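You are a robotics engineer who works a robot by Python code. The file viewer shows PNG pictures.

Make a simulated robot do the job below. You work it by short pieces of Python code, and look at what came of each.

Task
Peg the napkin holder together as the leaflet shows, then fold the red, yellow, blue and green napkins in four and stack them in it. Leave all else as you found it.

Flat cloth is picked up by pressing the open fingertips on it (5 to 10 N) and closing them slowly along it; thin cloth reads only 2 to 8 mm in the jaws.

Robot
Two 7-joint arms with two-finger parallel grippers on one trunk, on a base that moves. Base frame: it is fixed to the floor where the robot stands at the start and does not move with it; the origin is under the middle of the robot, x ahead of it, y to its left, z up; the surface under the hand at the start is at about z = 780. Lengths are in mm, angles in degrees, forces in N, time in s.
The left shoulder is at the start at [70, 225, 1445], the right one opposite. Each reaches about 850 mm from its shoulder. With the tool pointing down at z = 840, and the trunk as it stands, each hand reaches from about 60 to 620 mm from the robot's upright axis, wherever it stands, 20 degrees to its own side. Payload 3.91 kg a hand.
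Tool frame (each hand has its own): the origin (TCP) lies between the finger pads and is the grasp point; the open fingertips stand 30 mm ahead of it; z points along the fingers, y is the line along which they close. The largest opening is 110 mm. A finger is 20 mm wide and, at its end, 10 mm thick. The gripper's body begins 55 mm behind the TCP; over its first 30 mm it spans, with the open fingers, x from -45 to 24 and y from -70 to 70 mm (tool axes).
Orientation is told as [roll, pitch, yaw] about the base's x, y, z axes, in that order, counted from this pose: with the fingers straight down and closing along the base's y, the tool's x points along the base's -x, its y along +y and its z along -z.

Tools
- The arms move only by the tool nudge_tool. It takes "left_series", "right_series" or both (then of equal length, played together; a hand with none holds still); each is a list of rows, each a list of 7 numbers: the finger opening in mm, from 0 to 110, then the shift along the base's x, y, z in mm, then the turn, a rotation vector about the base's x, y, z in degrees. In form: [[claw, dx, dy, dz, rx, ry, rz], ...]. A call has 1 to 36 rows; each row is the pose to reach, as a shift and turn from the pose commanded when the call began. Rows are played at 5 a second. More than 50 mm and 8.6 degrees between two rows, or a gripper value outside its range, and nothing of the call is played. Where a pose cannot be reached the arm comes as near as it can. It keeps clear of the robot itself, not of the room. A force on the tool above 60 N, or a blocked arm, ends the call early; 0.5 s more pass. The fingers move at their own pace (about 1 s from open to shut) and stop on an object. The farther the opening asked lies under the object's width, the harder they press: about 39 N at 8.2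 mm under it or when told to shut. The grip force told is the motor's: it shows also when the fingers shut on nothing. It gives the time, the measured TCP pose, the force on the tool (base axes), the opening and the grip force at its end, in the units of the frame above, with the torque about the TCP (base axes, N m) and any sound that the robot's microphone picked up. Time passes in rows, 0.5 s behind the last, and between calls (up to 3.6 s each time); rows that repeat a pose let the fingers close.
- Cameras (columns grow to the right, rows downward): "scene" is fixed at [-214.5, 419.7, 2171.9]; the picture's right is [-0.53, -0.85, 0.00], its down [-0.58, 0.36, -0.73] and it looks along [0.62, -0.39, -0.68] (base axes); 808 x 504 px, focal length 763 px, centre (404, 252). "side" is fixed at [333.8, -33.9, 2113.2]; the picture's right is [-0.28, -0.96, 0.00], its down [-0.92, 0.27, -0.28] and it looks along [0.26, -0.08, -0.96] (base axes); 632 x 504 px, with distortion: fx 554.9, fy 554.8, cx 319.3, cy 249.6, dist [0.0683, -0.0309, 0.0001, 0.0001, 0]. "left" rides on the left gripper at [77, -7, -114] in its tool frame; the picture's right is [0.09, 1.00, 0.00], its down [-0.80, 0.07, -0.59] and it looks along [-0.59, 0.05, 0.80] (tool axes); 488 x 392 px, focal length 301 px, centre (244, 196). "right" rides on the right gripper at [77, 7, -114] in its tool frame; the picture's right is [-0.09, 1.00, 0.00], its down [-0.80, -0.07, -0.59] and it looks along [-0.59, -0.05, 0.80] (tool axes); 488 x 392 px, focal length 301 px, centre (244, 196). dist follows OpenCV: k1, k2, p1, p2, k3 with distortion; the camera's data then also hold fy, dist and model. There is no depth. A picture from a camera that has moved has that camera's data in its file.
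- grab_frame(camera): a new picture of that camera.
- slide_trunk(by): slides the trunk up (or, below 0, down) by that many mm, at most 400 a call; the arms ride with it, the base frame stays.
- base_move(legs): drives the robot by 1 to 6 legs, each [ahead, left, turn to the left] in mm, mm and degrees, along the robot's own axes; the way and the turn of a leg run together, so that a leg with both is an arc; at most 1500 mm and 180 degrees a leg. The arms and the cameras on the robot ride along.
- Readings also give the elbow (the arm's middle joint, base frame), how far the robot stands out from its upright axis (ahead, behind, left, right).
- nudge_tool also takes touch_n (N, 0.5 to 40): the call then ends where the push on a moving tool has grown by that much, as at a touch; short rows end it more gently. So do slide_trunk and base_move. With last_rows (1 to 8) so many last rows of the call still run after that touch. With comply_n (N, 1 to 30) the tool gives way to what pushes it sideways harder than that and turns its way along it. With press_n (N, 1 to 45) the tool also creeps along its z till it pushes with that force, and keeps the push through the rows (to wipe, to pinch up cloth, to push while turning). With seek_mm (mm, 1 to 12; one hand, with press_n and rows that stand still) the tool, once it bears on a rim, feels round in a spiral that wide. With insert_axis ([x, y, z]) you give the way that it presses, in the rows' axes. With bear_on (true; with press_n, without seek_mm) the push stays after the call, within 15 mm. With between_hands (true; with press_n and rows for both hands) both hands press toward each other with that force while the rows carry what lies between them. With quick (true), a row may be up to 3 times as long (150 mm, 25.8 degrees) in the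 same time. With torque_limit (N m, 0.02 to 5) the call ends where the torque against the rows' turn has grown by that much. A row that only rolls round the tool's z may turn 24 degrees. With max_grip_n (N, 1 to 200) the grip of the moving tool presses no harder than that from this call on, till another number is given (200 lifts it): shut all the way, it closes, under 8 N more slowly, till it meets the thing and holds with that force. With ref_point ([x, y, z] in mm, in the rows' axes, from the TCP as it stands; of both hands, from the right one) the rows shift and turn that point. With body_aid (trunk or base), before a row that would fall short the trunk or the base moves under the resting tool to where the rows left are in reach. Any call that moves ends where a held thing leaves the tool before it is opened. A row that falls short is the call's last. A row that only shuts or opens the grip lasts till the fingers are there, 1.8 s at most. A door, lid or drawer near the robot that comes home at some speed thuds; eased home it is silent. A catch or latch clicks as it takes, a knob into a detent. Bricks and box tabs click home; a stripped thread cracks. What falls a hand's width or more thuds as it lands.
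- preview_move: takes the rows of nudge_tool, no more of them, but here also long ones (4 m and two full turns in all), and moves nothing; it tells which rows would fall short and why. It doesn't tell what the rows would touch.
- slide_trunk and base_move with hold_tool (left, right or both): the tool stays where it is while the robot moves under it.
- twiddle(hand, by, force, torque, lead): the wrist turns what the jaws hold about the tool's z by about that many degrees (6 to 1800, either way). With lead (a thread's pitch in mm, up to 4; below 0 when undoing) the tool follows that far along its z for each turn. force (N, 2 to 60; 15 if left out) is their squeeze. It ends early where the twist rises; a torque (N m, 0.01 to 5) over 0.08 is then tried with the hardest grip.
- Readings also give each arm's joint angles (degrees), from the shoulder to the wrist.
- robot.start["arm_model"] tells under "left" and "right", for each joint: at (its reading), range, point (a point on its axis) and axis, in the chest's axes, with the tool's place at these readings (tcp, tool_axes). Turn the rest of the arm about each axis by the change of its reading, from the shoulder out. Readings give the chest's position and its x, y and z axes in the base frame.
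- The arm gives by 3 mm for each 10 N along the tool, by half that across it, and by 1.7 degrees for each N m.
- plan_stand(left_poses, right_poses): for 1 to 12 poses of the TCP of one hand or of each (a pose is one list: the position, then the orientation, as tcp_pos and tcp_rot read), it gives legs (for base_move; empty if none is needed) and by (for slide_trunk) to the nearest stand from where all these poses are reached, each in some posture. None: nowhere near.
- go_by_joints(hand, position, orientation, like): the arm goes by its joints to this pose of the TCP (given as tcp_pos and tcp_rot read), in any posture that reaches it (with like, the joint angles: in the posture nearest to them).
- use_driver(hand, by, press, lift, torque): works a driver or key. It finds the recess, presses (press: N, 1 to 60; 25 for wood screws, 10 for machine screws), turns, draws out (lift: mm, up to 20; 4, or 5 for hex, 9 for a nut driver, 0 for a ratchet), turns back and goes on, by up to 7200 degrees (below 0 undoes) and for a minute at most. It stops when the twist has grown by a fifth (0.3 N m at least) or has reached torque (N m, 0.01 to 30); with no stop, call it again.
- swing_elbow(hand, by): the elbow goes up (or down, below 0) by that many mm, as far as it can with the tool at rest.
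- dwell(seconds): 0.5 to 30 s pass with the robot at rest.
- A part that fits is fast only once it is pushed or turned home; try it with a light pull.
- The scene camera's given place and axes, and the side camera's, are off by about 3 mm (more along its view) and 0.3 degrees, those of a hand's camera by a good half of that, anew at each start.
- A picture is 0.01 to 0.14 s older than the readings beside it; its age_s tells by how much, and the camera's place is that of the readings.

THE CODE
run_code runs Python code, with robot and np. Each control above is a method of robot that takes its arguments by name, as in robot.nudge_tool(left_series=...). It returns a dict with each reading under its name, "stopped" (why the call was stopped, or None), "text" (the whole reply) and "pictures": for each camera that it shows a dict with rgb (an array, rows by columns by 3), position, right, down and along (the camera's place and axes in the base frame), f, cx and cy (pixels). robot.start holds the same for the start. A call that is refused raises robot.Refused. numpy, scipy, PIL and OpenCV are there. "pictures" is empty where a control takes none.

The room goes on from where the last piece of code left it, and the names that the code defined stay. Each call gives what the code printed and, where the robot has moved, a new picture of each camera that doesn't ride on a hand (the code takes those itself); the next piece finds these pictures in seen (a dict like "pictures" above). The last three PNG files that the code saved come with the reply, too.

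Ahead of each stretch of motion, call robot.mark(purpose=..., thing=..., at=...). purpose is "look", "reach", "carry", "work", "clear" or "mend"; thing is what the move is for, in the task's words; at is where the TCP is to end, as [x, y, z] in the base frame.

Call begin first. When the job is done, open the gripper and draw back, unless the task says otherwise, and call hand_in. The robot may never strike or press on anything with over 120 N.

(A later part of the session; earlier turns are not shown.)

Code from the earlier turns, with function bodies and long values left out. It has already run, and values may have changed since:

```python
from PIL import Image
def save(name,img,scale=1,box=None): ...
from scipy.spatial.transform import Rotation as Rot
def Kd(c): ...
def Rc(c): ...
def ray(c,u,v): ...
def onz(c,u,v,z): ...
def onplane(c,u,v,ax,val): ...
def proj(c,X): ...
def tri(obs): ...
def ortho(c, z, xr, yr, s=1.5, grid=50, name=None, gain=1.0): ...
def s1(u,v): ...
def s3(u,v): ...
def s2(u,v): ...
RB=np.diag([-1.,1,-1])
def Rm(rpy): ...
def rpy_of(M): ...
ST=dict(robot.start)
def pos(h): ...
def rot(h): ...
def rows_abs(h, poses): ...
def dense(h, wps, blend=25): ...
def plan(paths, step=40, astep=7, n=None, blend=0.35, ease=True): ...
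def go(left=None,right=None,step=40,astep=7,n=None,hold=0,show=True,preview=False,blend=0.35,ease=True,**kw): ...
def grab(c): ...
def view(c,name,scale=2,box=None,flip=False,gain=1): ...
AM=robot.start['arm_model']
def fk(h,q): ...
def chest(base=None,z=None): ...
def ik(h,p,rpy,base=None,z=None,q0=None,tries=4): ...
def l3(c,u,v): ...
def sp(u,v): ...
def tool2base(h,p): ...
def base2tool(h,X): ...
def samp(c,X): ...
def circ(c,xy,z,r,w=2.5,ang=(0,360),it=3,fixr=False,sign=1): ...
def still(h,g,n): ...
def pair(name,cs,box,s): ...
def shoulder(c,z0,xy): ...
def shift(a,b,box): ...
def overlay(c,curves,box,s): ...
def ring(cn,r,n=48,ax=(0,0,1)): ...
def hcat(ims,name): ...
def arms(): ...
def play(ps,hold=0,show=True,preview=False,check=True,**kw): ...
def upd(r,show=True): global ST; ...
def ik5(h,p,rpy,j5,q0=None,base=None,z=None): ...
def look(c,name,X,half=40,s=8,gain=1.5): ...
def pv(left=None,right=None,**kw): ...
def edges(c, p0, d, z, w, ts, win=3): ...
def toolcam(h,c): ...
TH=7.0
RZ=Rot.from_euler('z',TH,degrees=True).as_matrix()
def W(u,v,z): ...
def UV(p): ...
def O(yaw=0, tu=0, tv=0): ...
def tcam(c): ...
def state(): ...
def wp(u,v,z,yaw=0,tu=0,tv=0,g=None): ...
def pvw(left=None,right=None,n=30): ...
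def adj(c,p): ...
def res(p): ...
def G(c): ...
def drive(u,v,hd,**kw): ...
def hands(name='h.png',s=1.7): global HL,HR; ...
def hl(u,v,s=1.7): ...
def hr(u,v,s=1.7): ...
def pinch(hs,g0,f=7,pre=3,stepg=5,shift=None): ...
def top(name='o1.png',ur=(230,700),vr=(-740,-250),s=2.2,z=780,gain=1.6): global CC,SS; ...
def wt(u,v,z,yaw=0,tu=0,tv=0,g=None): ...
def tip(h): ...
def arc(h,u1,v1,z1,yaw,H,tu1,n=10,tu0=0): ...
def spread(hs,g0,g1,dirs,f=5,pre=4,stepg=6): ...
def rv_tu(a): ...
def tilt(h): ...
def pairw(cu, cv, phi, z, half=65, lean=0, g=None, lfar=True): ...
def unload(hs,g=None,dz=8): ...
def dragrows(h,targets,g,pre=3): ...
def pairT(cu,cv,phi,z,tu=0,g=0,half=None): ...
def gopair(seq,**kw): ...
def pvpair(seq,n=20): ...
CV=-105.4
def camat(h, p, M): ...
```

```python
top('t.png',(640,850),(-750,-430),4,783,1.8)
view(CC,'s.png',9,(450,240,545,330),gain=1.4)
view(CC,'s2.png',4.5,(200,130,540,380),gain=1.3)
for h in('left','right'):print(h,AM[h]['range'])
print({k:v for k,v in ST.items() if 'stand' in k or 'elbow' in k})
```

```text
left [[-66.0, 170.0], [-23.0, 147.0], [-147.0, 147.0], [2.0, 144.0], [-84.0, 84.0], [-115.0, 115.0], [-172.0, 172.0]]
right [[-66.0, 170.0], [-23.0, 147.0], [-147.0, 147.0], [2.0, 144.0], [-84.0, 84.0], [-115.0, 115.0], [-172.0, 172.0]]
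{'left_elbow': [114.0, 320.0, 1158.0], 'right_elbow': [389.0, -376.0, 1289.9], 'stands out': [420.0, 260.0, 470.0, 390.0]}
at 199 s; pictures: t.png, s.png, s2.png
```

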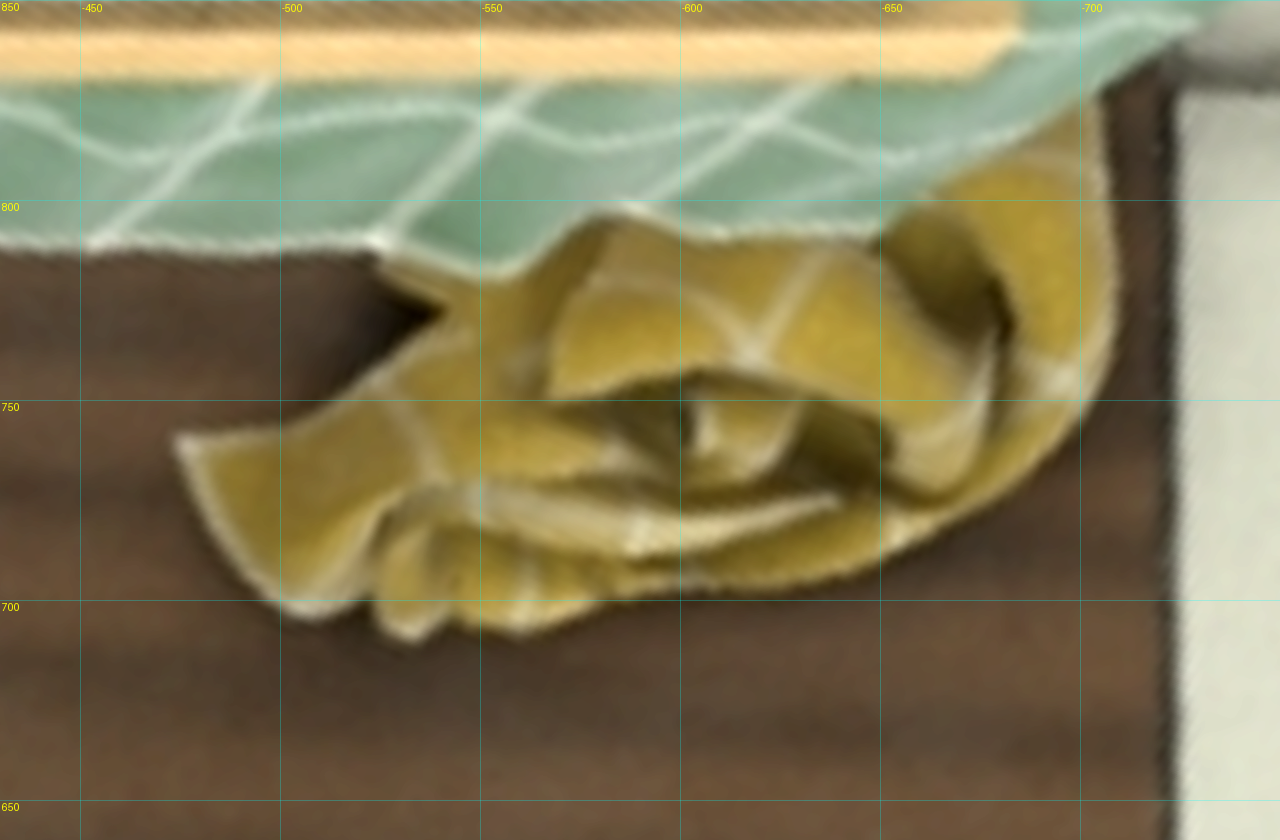

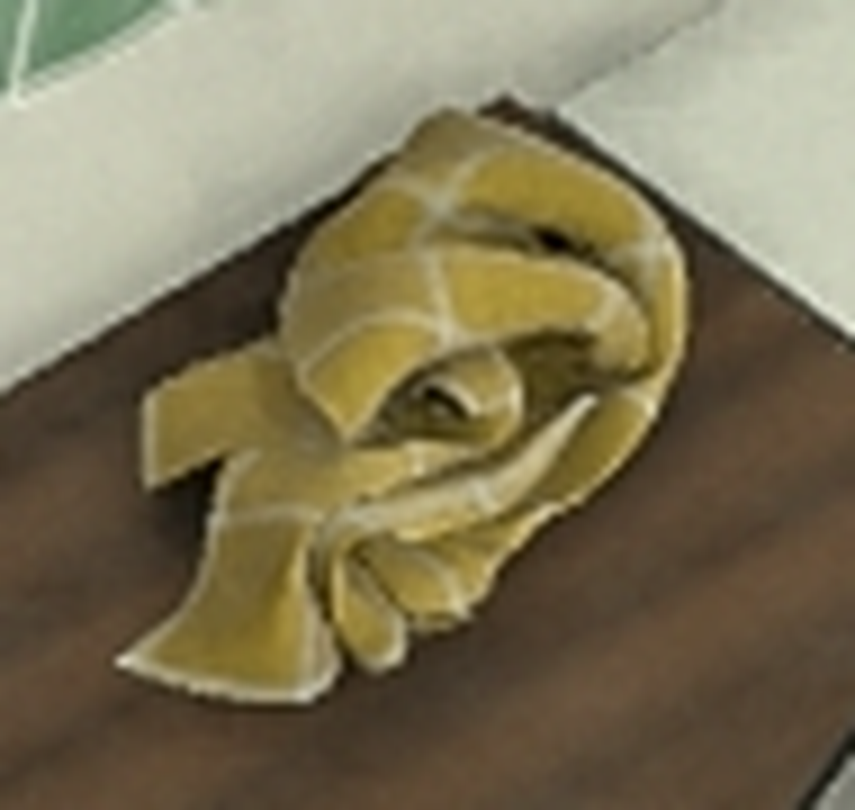

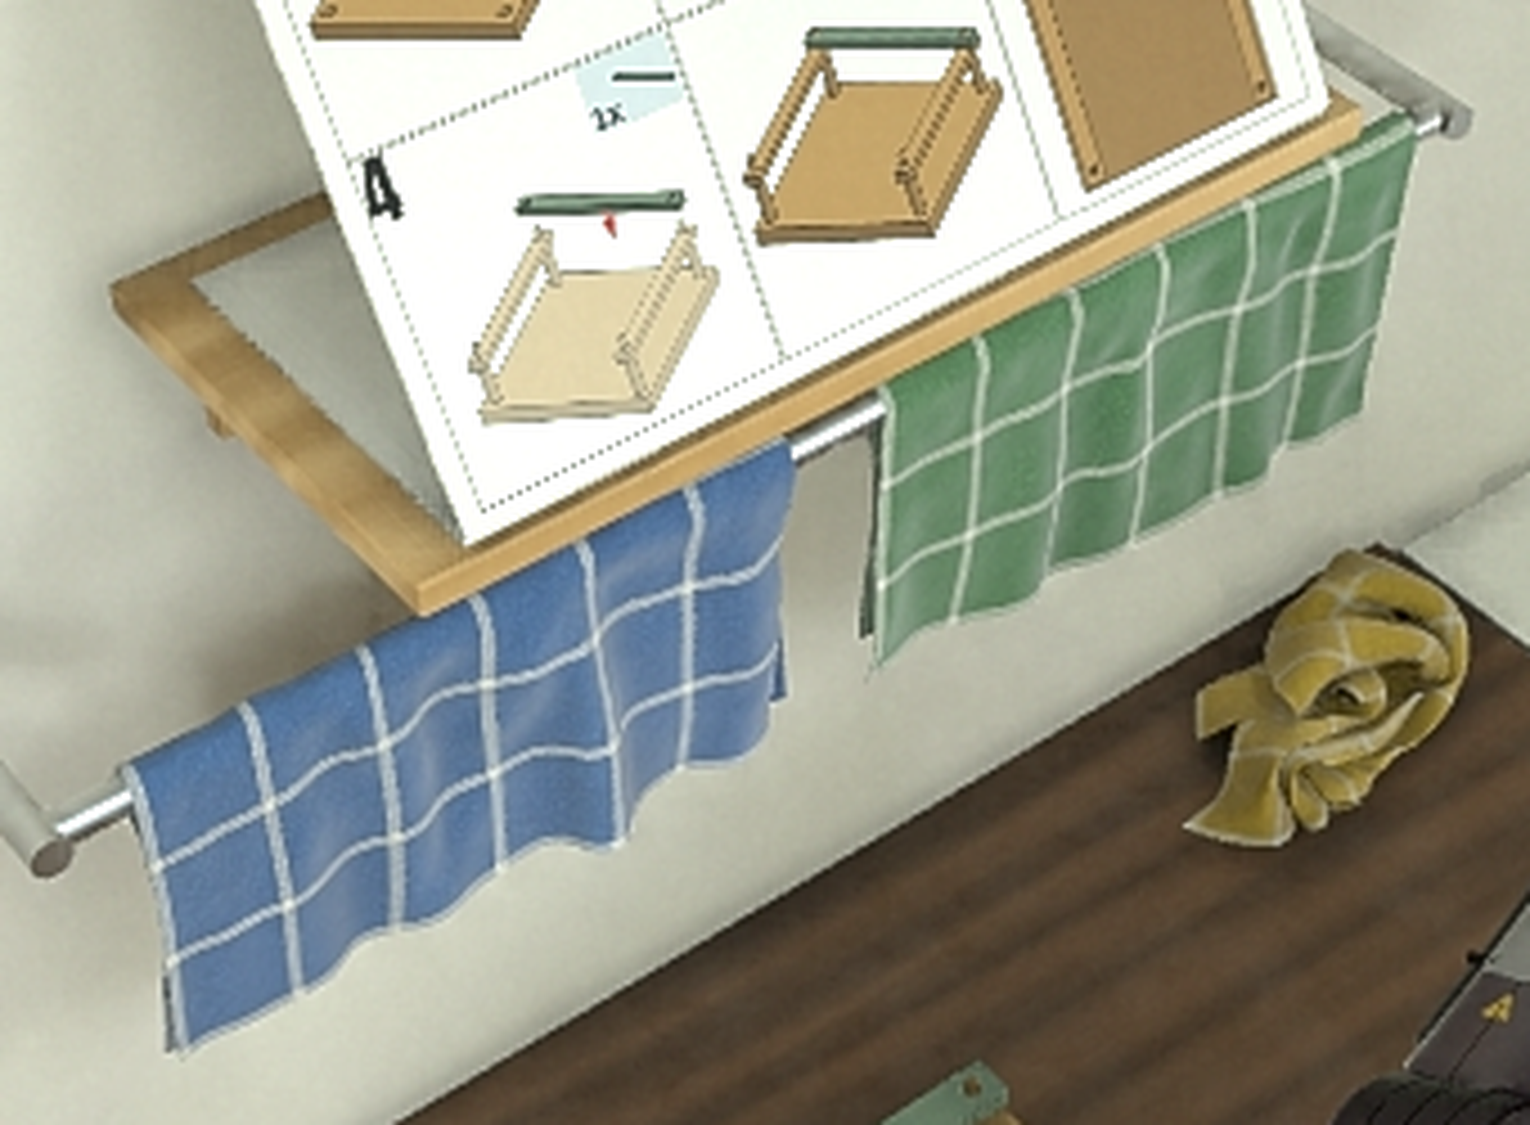

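```python
def so(x,y,u1=850,v1=-430,s=4,z=783):
    p=proj(SS,np.array([u1-y/s,v1-x/s,z]));return (SS,*p)
def sc(x,y,b=(450,240),s=9): return (CC,b[0]+x/s,b[1]+y/s)
for n,a,b in [('A',(175,437),(120,660)),('T',(550,398),(347,440)),('W',(842,503),(592,398)),('R',(378,267),(148,487)),('Tx',(750,357),(445,330)),('Te',(592,280),(303,368)),('Ae',(377,380),(215,520)),('Ae2',(305,612),(315,695)),('Wx',(640,537),(480,495))]:
    print(n,tri([so(*a),sc(*b)]))
```

```text
A (array([ 740.9, -474.4,  781.8]), [0.4, 0.4])
T (array([ 739.3, -554.4,  818.2]), [0.1, 0.1])
W (array([ 719. , -632. ,  801.9]), [0.5, 0.5])
R (array([ 783.6, -524.3,  782.9]), [0.4, 0.4])
Tx (array([ 746.6, -598.7,  827.8]), [0.6, 0.6])
Te (array([ 768.5, -565.4,  816.4]), [0.1, 0.1])
Ae (array([ 749.5, -517.2,  802.1]), [0.8, 0.8])
Ae2 (array([ 696.6, -506. ,  784.1]), [0.1, 0.1])
Wx (array([ 711.3, -582. ,  801.2]), [1.2, 1.2])
at 199 s; pictures: none, as the robot has not moved
```

```python
print(ST['robot x, y, heading'],TH)
def OH(hd,t,roll):
    # tool pointing toward heading hd (deg from +u, + = left), tilted t from straight down; roll = yaw of the upright tool relative to that heading
    return RZ@Rot.from_euler('z',hd,degrees=True).as_matrix()@Rot.from_euler('y',-t,degrees=True).as_matrix()@Rot.from_euler('z',roll,degrees=True).as_matrix()@RB
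def wh(u,v,z,hd,t,roll,g=None):
    M=OH(hd,t,roll);return (W(u,v,z)-M@np.array([0,0,30.]),M,g)
def B(u,v,hd): return [*W(u,v,0)[:2],hd+TH]
for b,z in [((0,-392,0),1200),((0,-392,0),1140),((60,-392,0),1240),((0,-385,-20),1340),((0,-385,-20),1280),((30,-385,-22),1340)]:
    w=wh(758,-565,812,-30,60,-90);print(b,z,ik('left',w[0],w[1],B(*b),z))
w=wh(758,-565,812,-30,60,-90)
rp=lambda M:list(map(float,Rot.from_matrix(M@RB.T).as_euler('xyz',degrees=True)))
print(robot.plan_stand(left_poses=[[*map(float,w[0]),*rp(w[1])]])['text'])
ortho(SS,150,(-350,400),(-900,300),1.0,name='t.png',gain=1.8)
```

```text
[12.6, -97.3, 7.3] 7.0
(0, -392, 0) 1200 (3.1, [61, -21, -78, 11, -5, -7, -25], [346, -254, 1072])
(0, -392, 0) 1140 (0.0, [64, -9, -79, 35, -11, -20, -20], [364, -193, 1018])
(60, -392, 0) 1240 (0.0, [53, -7, -84, 39, 1, -20, -24], [393, -180, 1064])
(0, -385, -20) 1340 (9.6, [47, -9, -2, 7, 0, 5, -95], [382, -276, 1153])
(0, -385, -20) 1280 (0.0, [47, 11, -71, 39, 5, -17, -26], [394, -193, 1084])
(30, -385, -22) 1340 (0.0, [42, 8, -70, 31, 12, -11, -28], [407, -214, 1122])
legs: [[150.0, -225.0, 0.0]]
by: -400.0
at 199 s; pictures: scene, side, t.png
```

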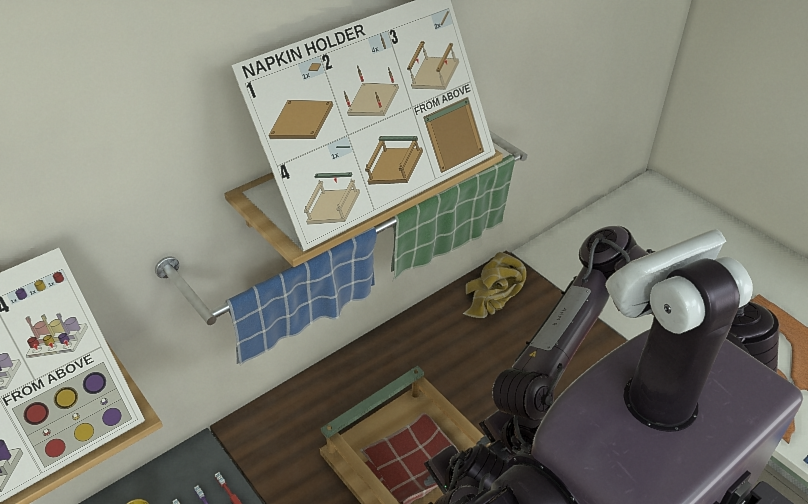

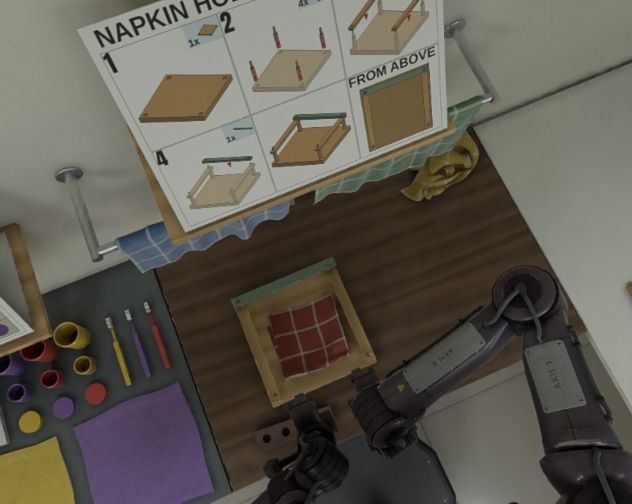

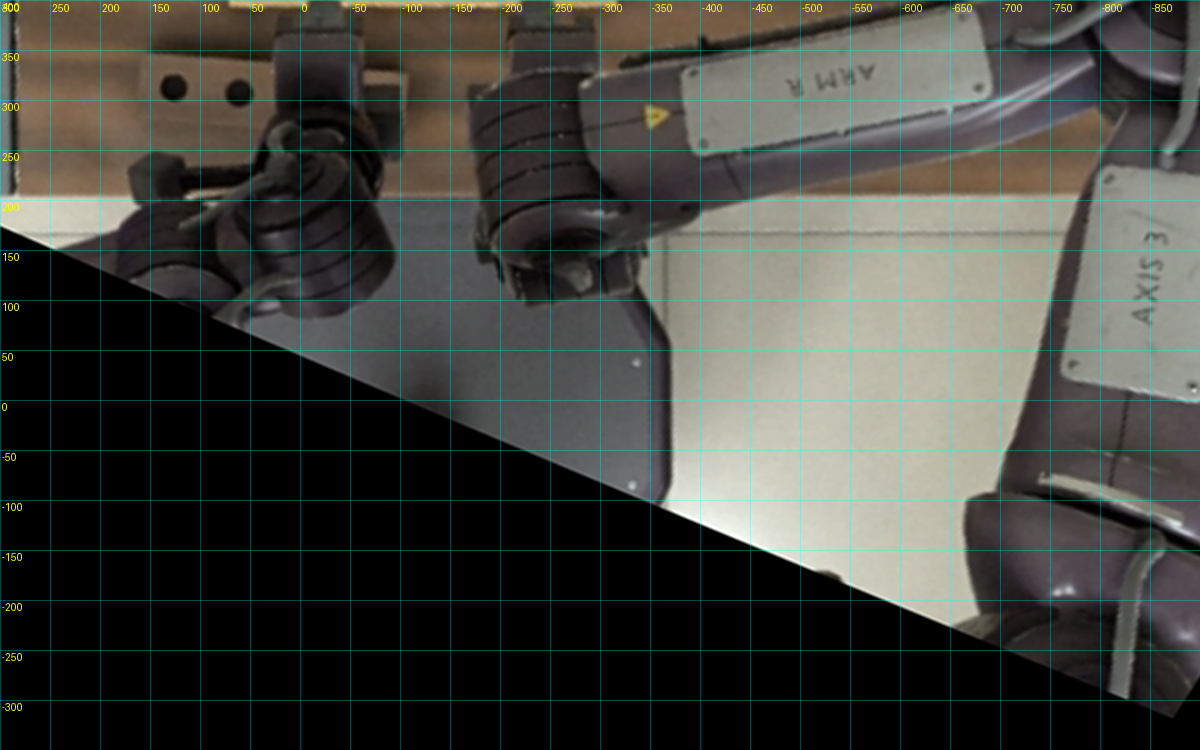

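```python
robot.mark(purpose='reach',thing='yellow napkin',at=list(map(float,wh(758,-565,812,-30,60,-90)[0])))
drive(40,-385,-22)
upd(robot.slide_trunk(by=1325-ST['chest position'][2]),show=False);state()
Lw=[wh(540,-480,930,-26,45,-90,30),wh(705,-534,858,-30,60,-90,30)]
Rw=[wh(340,-600,930,10,50,45,45),wh(370,-585,975,45,80,0,60)]
print(pvw(Lw,Rw));print(pvw(Lw+[wh(758,-565,812,-30,60,-90,30)]))
```

```text
stops so far : 3
drive None
   stops so far : 3
left uvz [ 368.4 -464.4  911.5] rot [  28.2   -0.4 -105.5] gap 28.3 F [ 0.5  1.4 -1.7] q [19, 40, -78, 125, 13, -84, -22]
right uvz [ 319.5 -579.3  911.8] rot [-27.7   0.   74.1] gap 28.3 F [ 2.3 -0.9  0.8] q [72, 22, -113, 121, -79, -57, 103]
base uv [  41. -386.] heading -15.5 chest z 1324.6
every row is in reach
every row is in reach
at 203 s; pictures: scene, side
```

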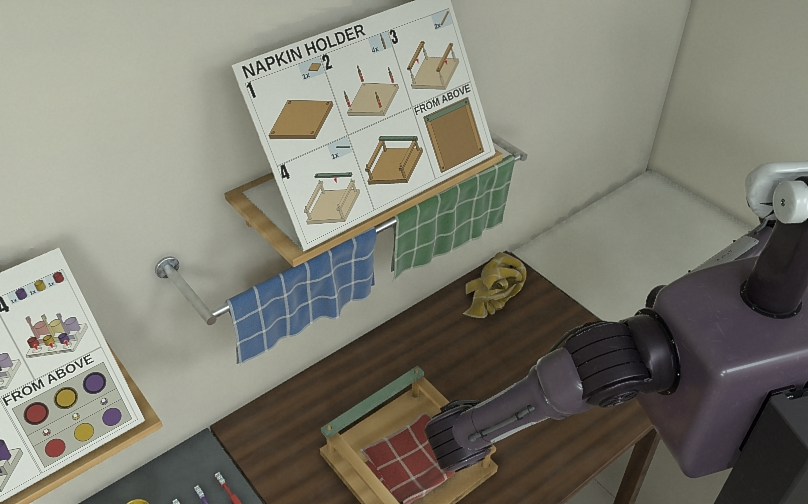

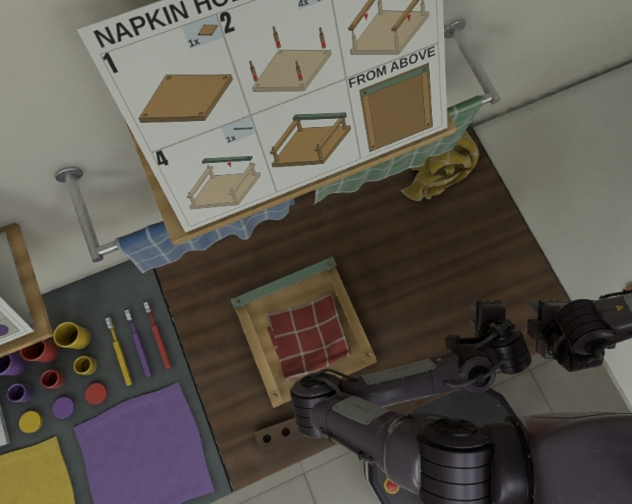

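```python
go(left=Lw);state();print(ST['left_elbow'])
HL=G('left');view(HL,'h.png',2.6)
```

```text
t 205.9 stopped: None
  left pos [ 740.2 -435.1  872.7] rot [  59.9    0.2 -112.9] F [-0.1  1.3 -1. ] gap 28.3 grip 0.1
  right pos [ 387.9 -536.   911.2] rot [-27.7   0.   74.1] F [ 2.3 -1.2  1.2] gap 28.3 grip 0.0
   stops so far : 3
left uvz [ 681.7 -522.1  872.7] rot [  59.9    0.2 -112.9] gap 28.3 F [ 0.1  1.3 -1. ] q [33, 29, -68, 74, 15, -31, -33]
right uvz [ 319.7 -579.3  911.2] rot [-27.7   0.   74.1] gap 28.3 F [ 2.1 -1.5  1.2] q [72, 22, -113, 121, -80, -57, 103]
base uv [  41. -386.] heading -15.6 chest z 1324.6
[393.0, -98.0, 1101.0]
at 206 s; pictures: scene, side, h.png
```

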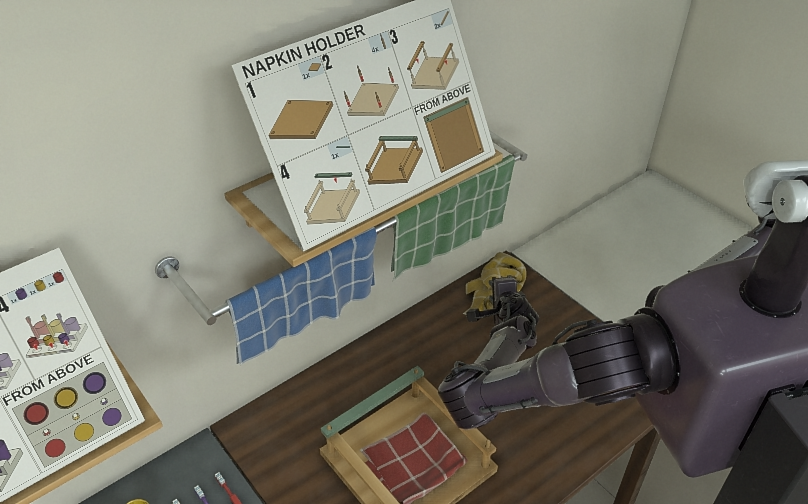

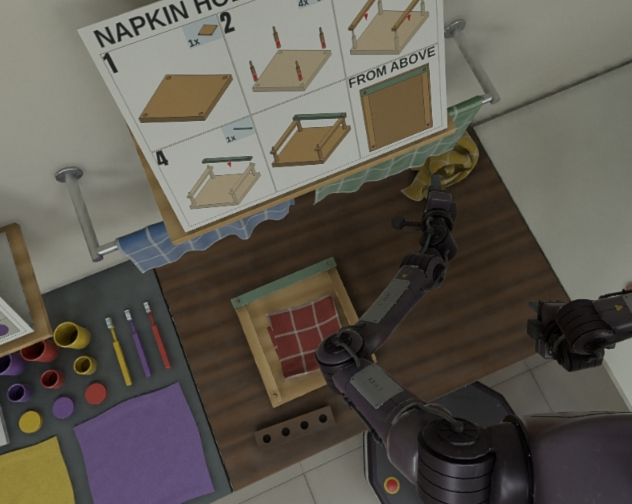

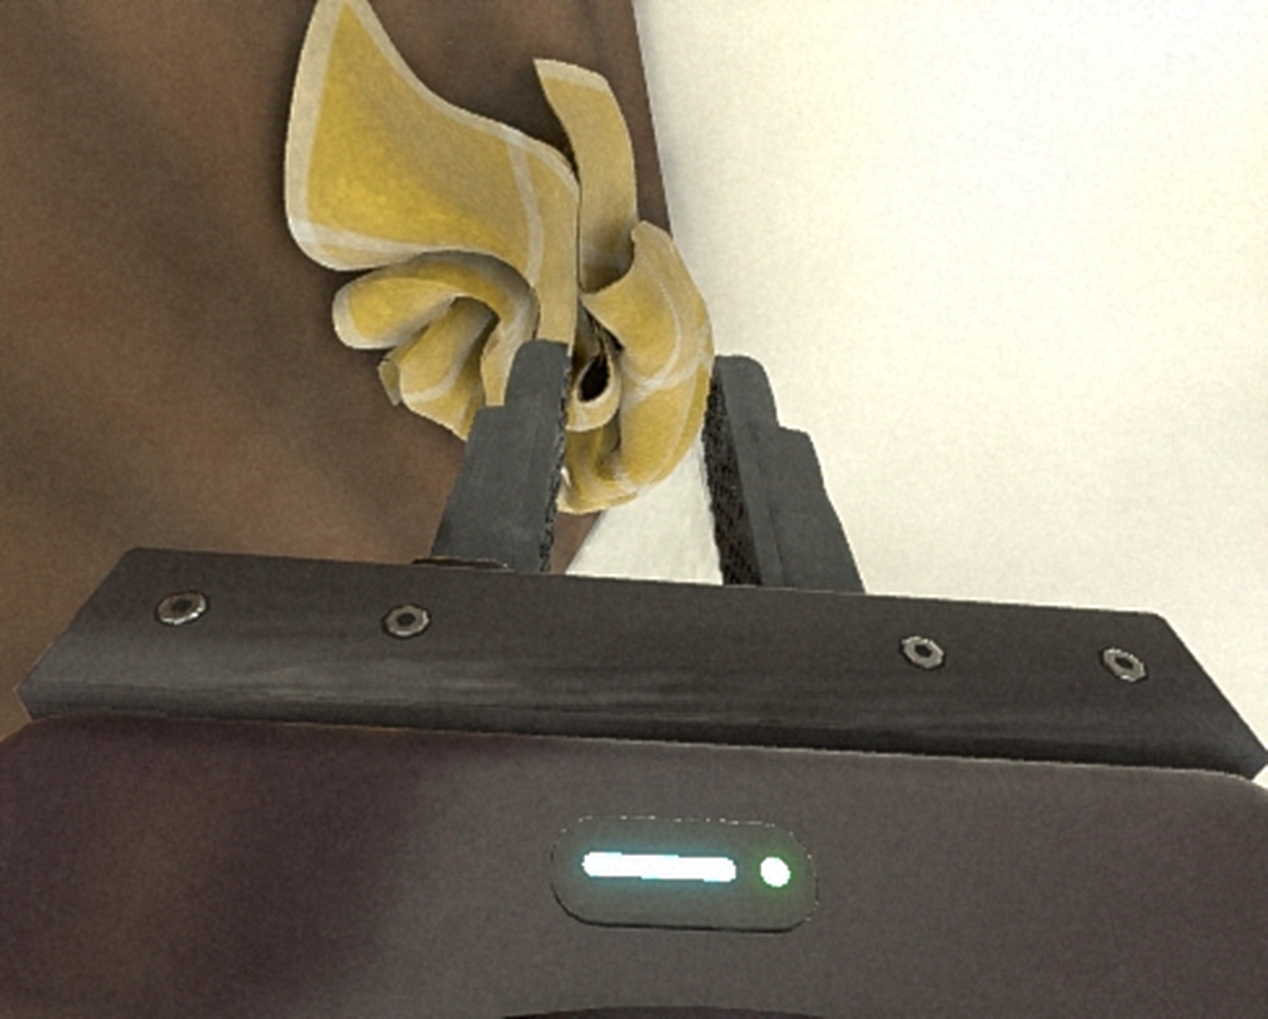

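```python
view(HL,'h.png',9,(190,60,300,200))
hp=lambda x,y:(HL,x/2.6,y/2.6)
SS0,CC0=SS,CC
print(tri([so(550,398),sc(347,440),hp(580,293)]))
print(tri([so(592,280),sc(303,368),hp(675,300)]))
print(tri([so(750,357),sc(445,330),hp(668,378)]))
print(tri([so(378,267),sc(148,487),hp(533,59)]))
print(tri([so(377,380),sc(215,520),hp(508,132)]))
print(tri([so(842,503),sc(592,398),hp(562,470)]))
```

```text
(array([ 739.1, -554.8,  817.8]), [0.4, 0.3, 0.7])
(array([ 755.8, -557.1,  837.3]), [5.4, 5.7, 7.8])
(array([ 745.4, -595.8,  832.5]), [1.5, 1.4, 1.9])
(array([ 782.5, -523.7,  785.1]), [0.1, 1.0, 0.9])
(array([ 749.4, -517.6,  801.8]), [0.5, 1.1, 0.6])
(array([ 720.7, -633.7,  798.6]), [1.0, 0.6, 0.6])
at 206 s; pictures: h.png
```

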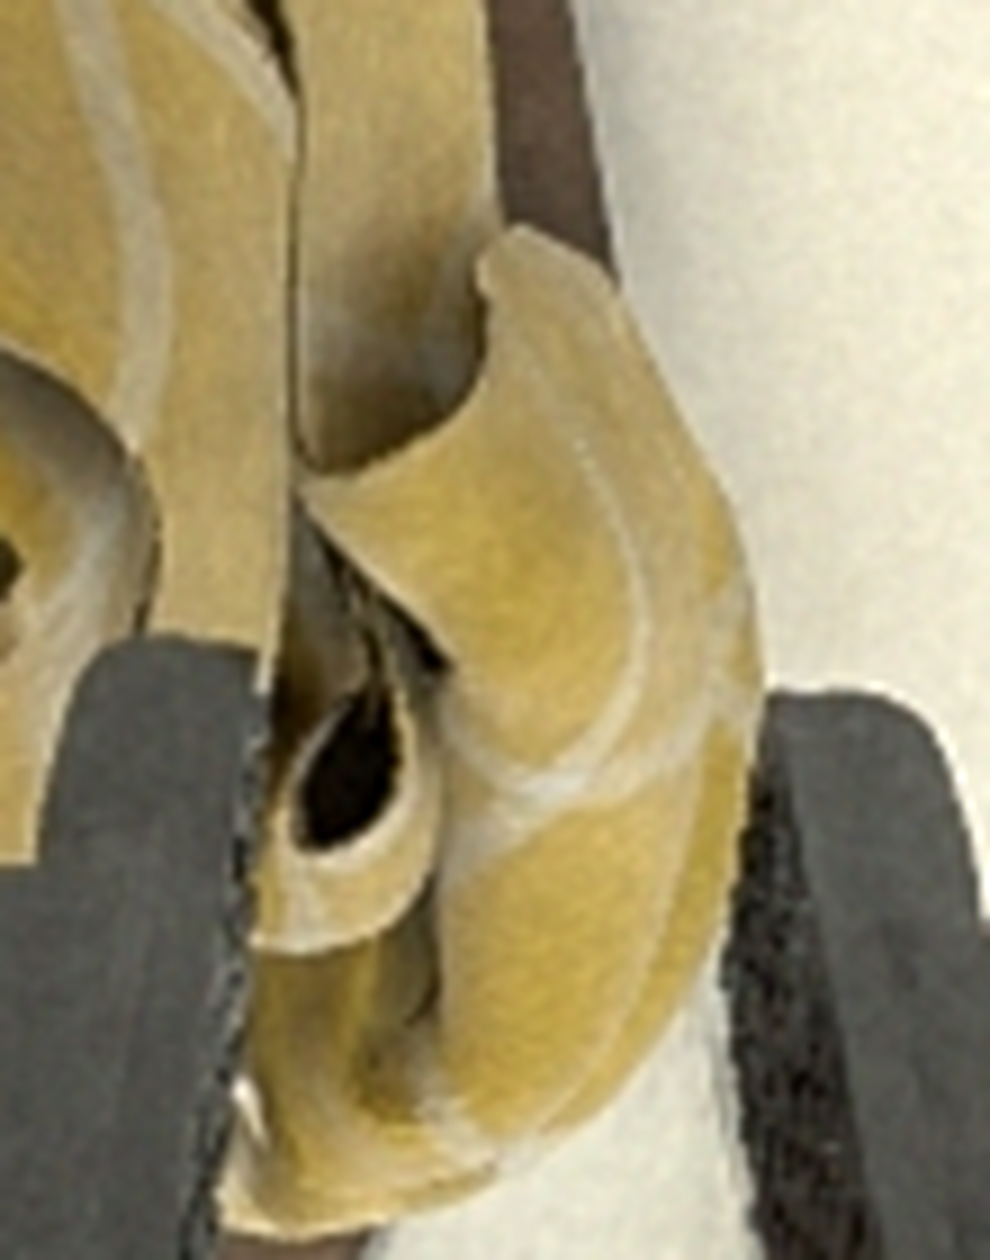

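```python
hd=-40;hv=np.array([np.cos(np.radians(hd)),np.sin(np.radians(hd)),0]);c=np.array([753.5,-565.3,823])
robot.mark(purpose='reach',thing='yellow napkin',at=list(map(float,wh(*c,hd,62,-90)[0])))
go(left=[wh(*(c-22*hv+[0,0,20]),hd,62,-90,39),wh(*(c-15*hv+[0,0,1]),hd,62,-90,39),wh(*c,hd,62,-90,39)],step=12,astep=4)
HL=G('left');view(HL,'h.png',5,(140,20,380,240))
```

```text
t 208.4 stopped: None
  left pos [ 795.3 -454.3  836.6] rot [ 6.20e+01 -1.00e-01 -1.23e+02] F [ 0.4  0.6 -2. ] gap 39.4 grip 0.1
  right pos [ 387.9 -536.1  911.2] rot [-27.7   0.   74.1] F [ 2.2 -1.3  1.2] gap 28.3 grip 0.2
   stops so far : 3
at 208 s; pictures: scene, side, h.png
```

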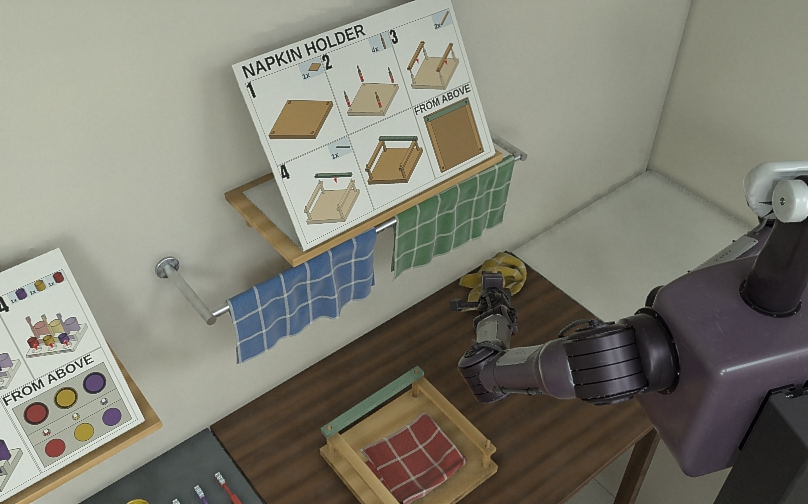

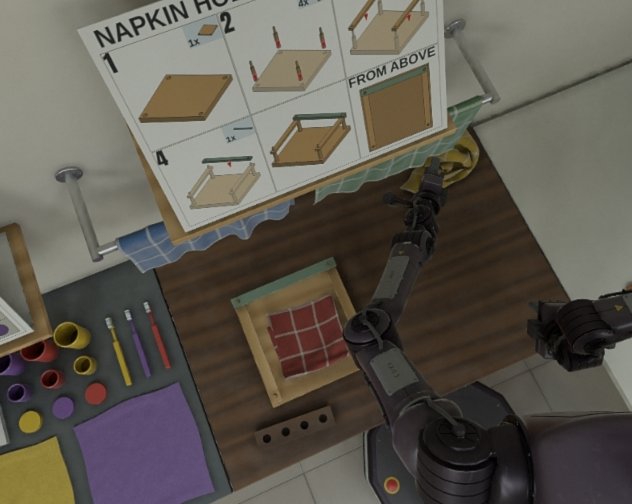

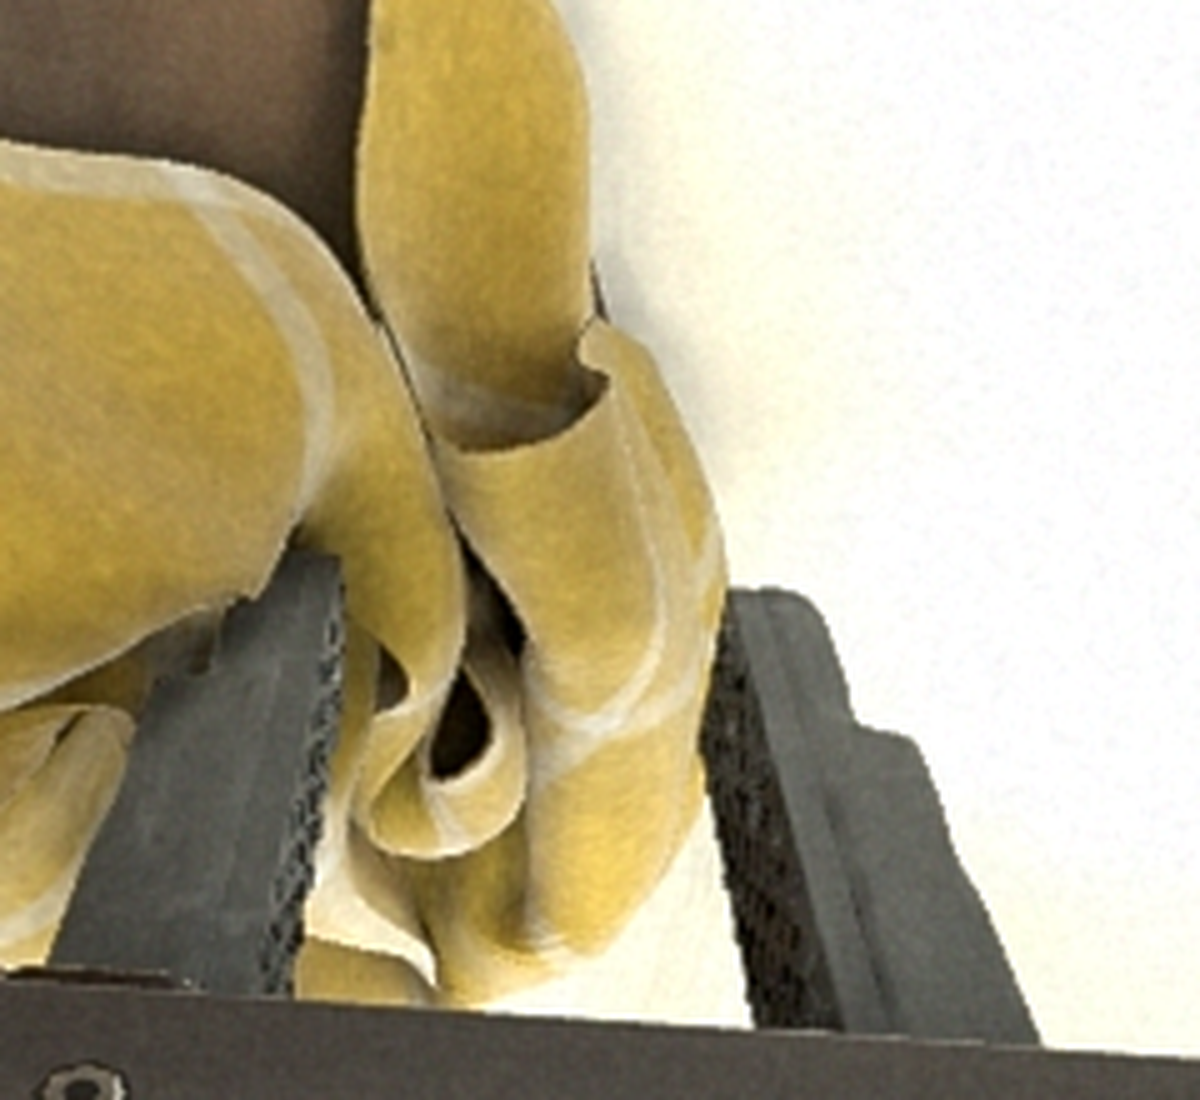

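```python
top('t.png',(640,880),(-760,-430),4,820,1.8)
view(CC,'s.png',9,(440,235,545,330),gain=1.4)
view(HL,'h.png',2.6)
```

```text
at 208 s; pictures: t.png, s.png, h.png
```

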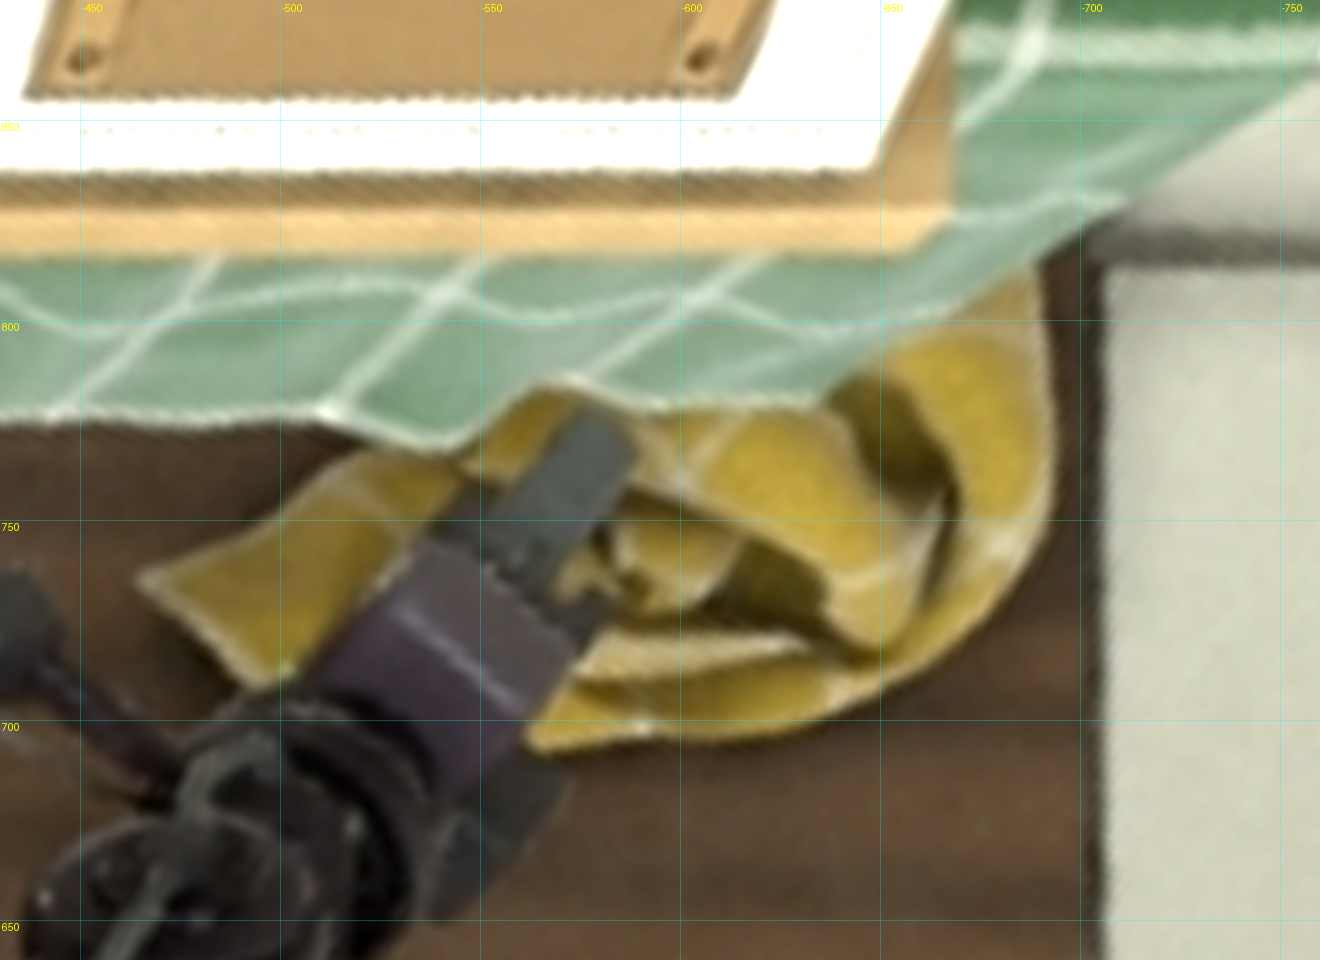

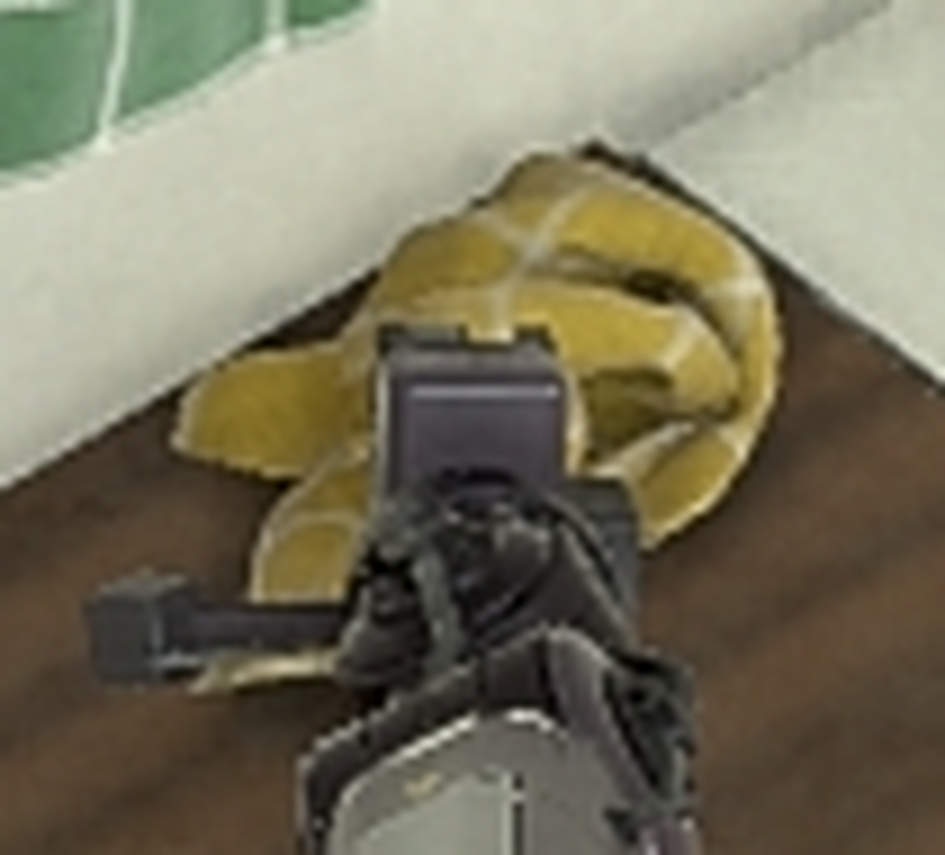

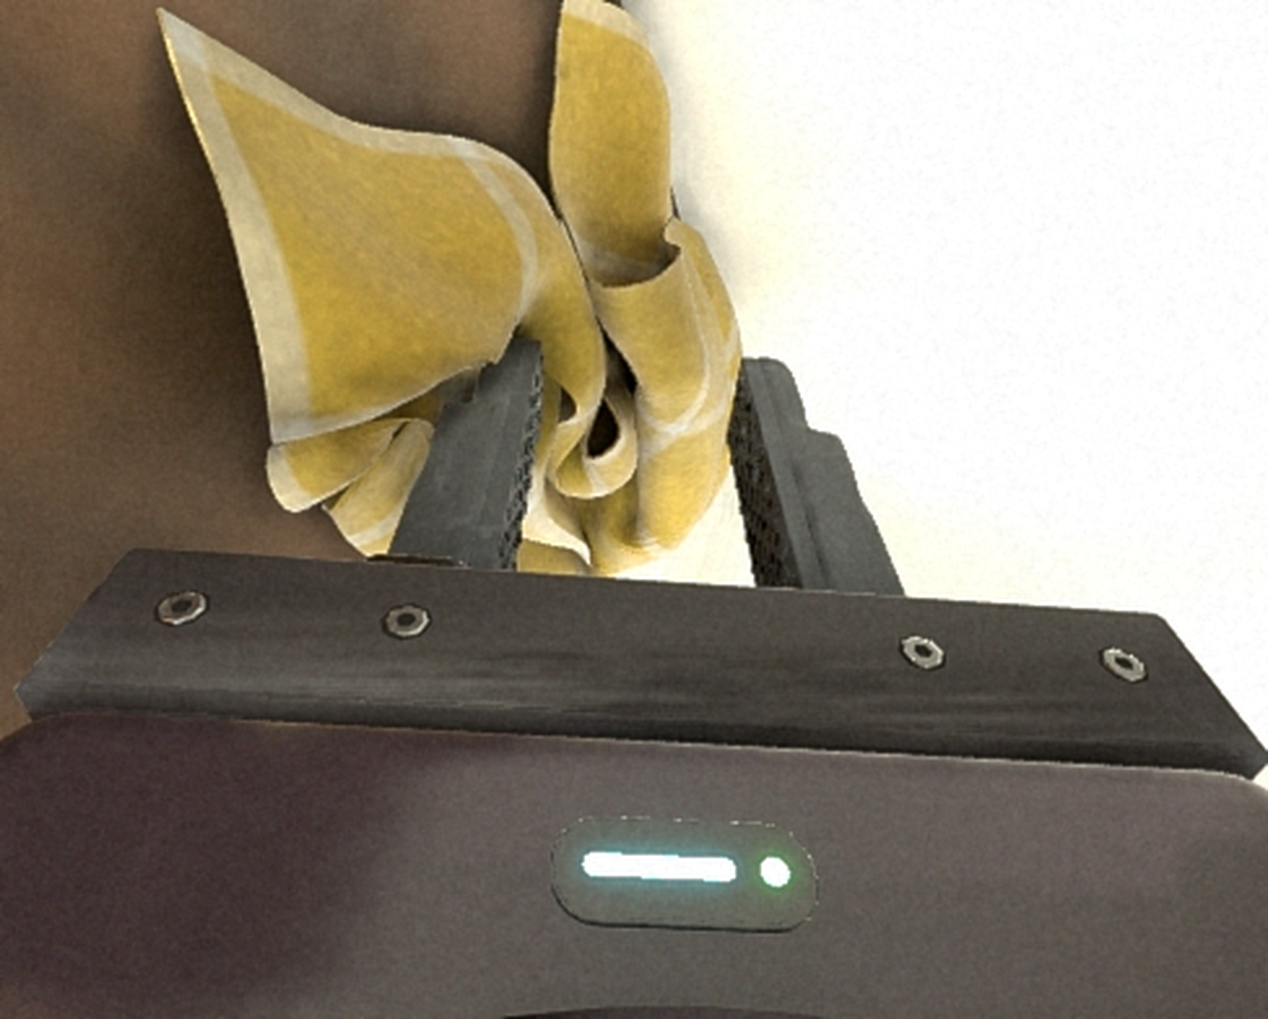

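```python
s2=lambda x,y:so(x,y,880,-430,4,820)
h5=lambda x,y:(HL,140+x/5,20+y/5)
def oncurve(o,pts):
    best=None
    for a,b in zip(pts[:-1],pts[1:]):
        for t in np.linspace(0,1,40):
            r=tri([o,s2(*(np.array(a)*(1-t)+np.array(b)*t))])
            if best is None or r[1][0]<best[1][0]:best=r
    return best
e2=[(440,464),(465,468),(630,487),(680,500),(820,570)]
for p in[(438,448),(470,545),(500,590),(525,630),(525,700),(527,780)]:print(p,oncurve(h5(*p),e2))
print('A',tri([s2(135,580),hp(160,8)]))
print('Astripe',tri([s2(325,478),h5(190,185)]))
print('loop',tri([s2(635,580),h5(445,850)]),tri([s2(620,545),h5(430,790)]))
print(tip('left'))
```

```text
(438, 448) (array([ 766.1, -547.2,  811.7]), [0.0, 0.0])
(470, 545) (array([ 764.1, -563.2,  811.6]), [0.1, 0.1])
(500, 590) (array([ 762.6, -569.6,  814.3]), [0.0, 0.0])
(525, 630) (array([ 761. , -575. ,  816.9]), [0.0, 0.0])
(525, 700) (array([ 759.6, -595.5,  812.2]), [0.0, 0.0])
(527, 780) (array([ 754. , -611.9,  810.9]), [0.0, 0.0])
A (array([ 744. , -471.3,  794. ]), [0.8, 0.8])
Astripe (array([ 770. , -520.3,  792.9]), [0.4, 0.4])
loop (array([ 736.9, -591.6,  812.8]), [0.4, 0.4]) (array([ 744.9, -589.4,  808.9]), [2.4, 2.4])
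[ 754.28222395 -564.88166917  822.51587457]
at 208 s; pictures: none, as the robot has not moved
```

```python
c2=c+13*hv+[0,0,-6]
robot.mark(purpose='reach',thing='yellow napkin',at=list(map(float,wh(*c2,hd,57,-90)[0])))
go(left=[wh(*c2,hd,57,-90,34)],step=8,show=False)
HL=G('left');a=Image.fromarray(HL['rgb']).crop((140,20,380,240)).resize((840,770),Image.BICUBIC)
go(left=[wh(*c2,hd,57,-90,0)],n=3,hold=1)
HL=G('left');b=Image.fromarray(HL['rgb']).crop((140,20,380,240)).resize((840,770),Image.BICUBIC)
hcat([a,b],'h.png')
```

```text
stops so far : 3
t 210.9 stopped: None
  left pos [ 807.2 -462.7  833.7] rot [  57.     0.2 -123. ] F [-0.9 -0.1 -1.6] gap 0.0 grip 26.7
  right pos [ 387.9 -536.3  911.2] rot [-27.7   0.   74.1] F [ 2.1 -1.3  1.5] gap 28.3 grip 0.1
   stops so far : 3
at 211 s; pictures: scene, side, h.png
```

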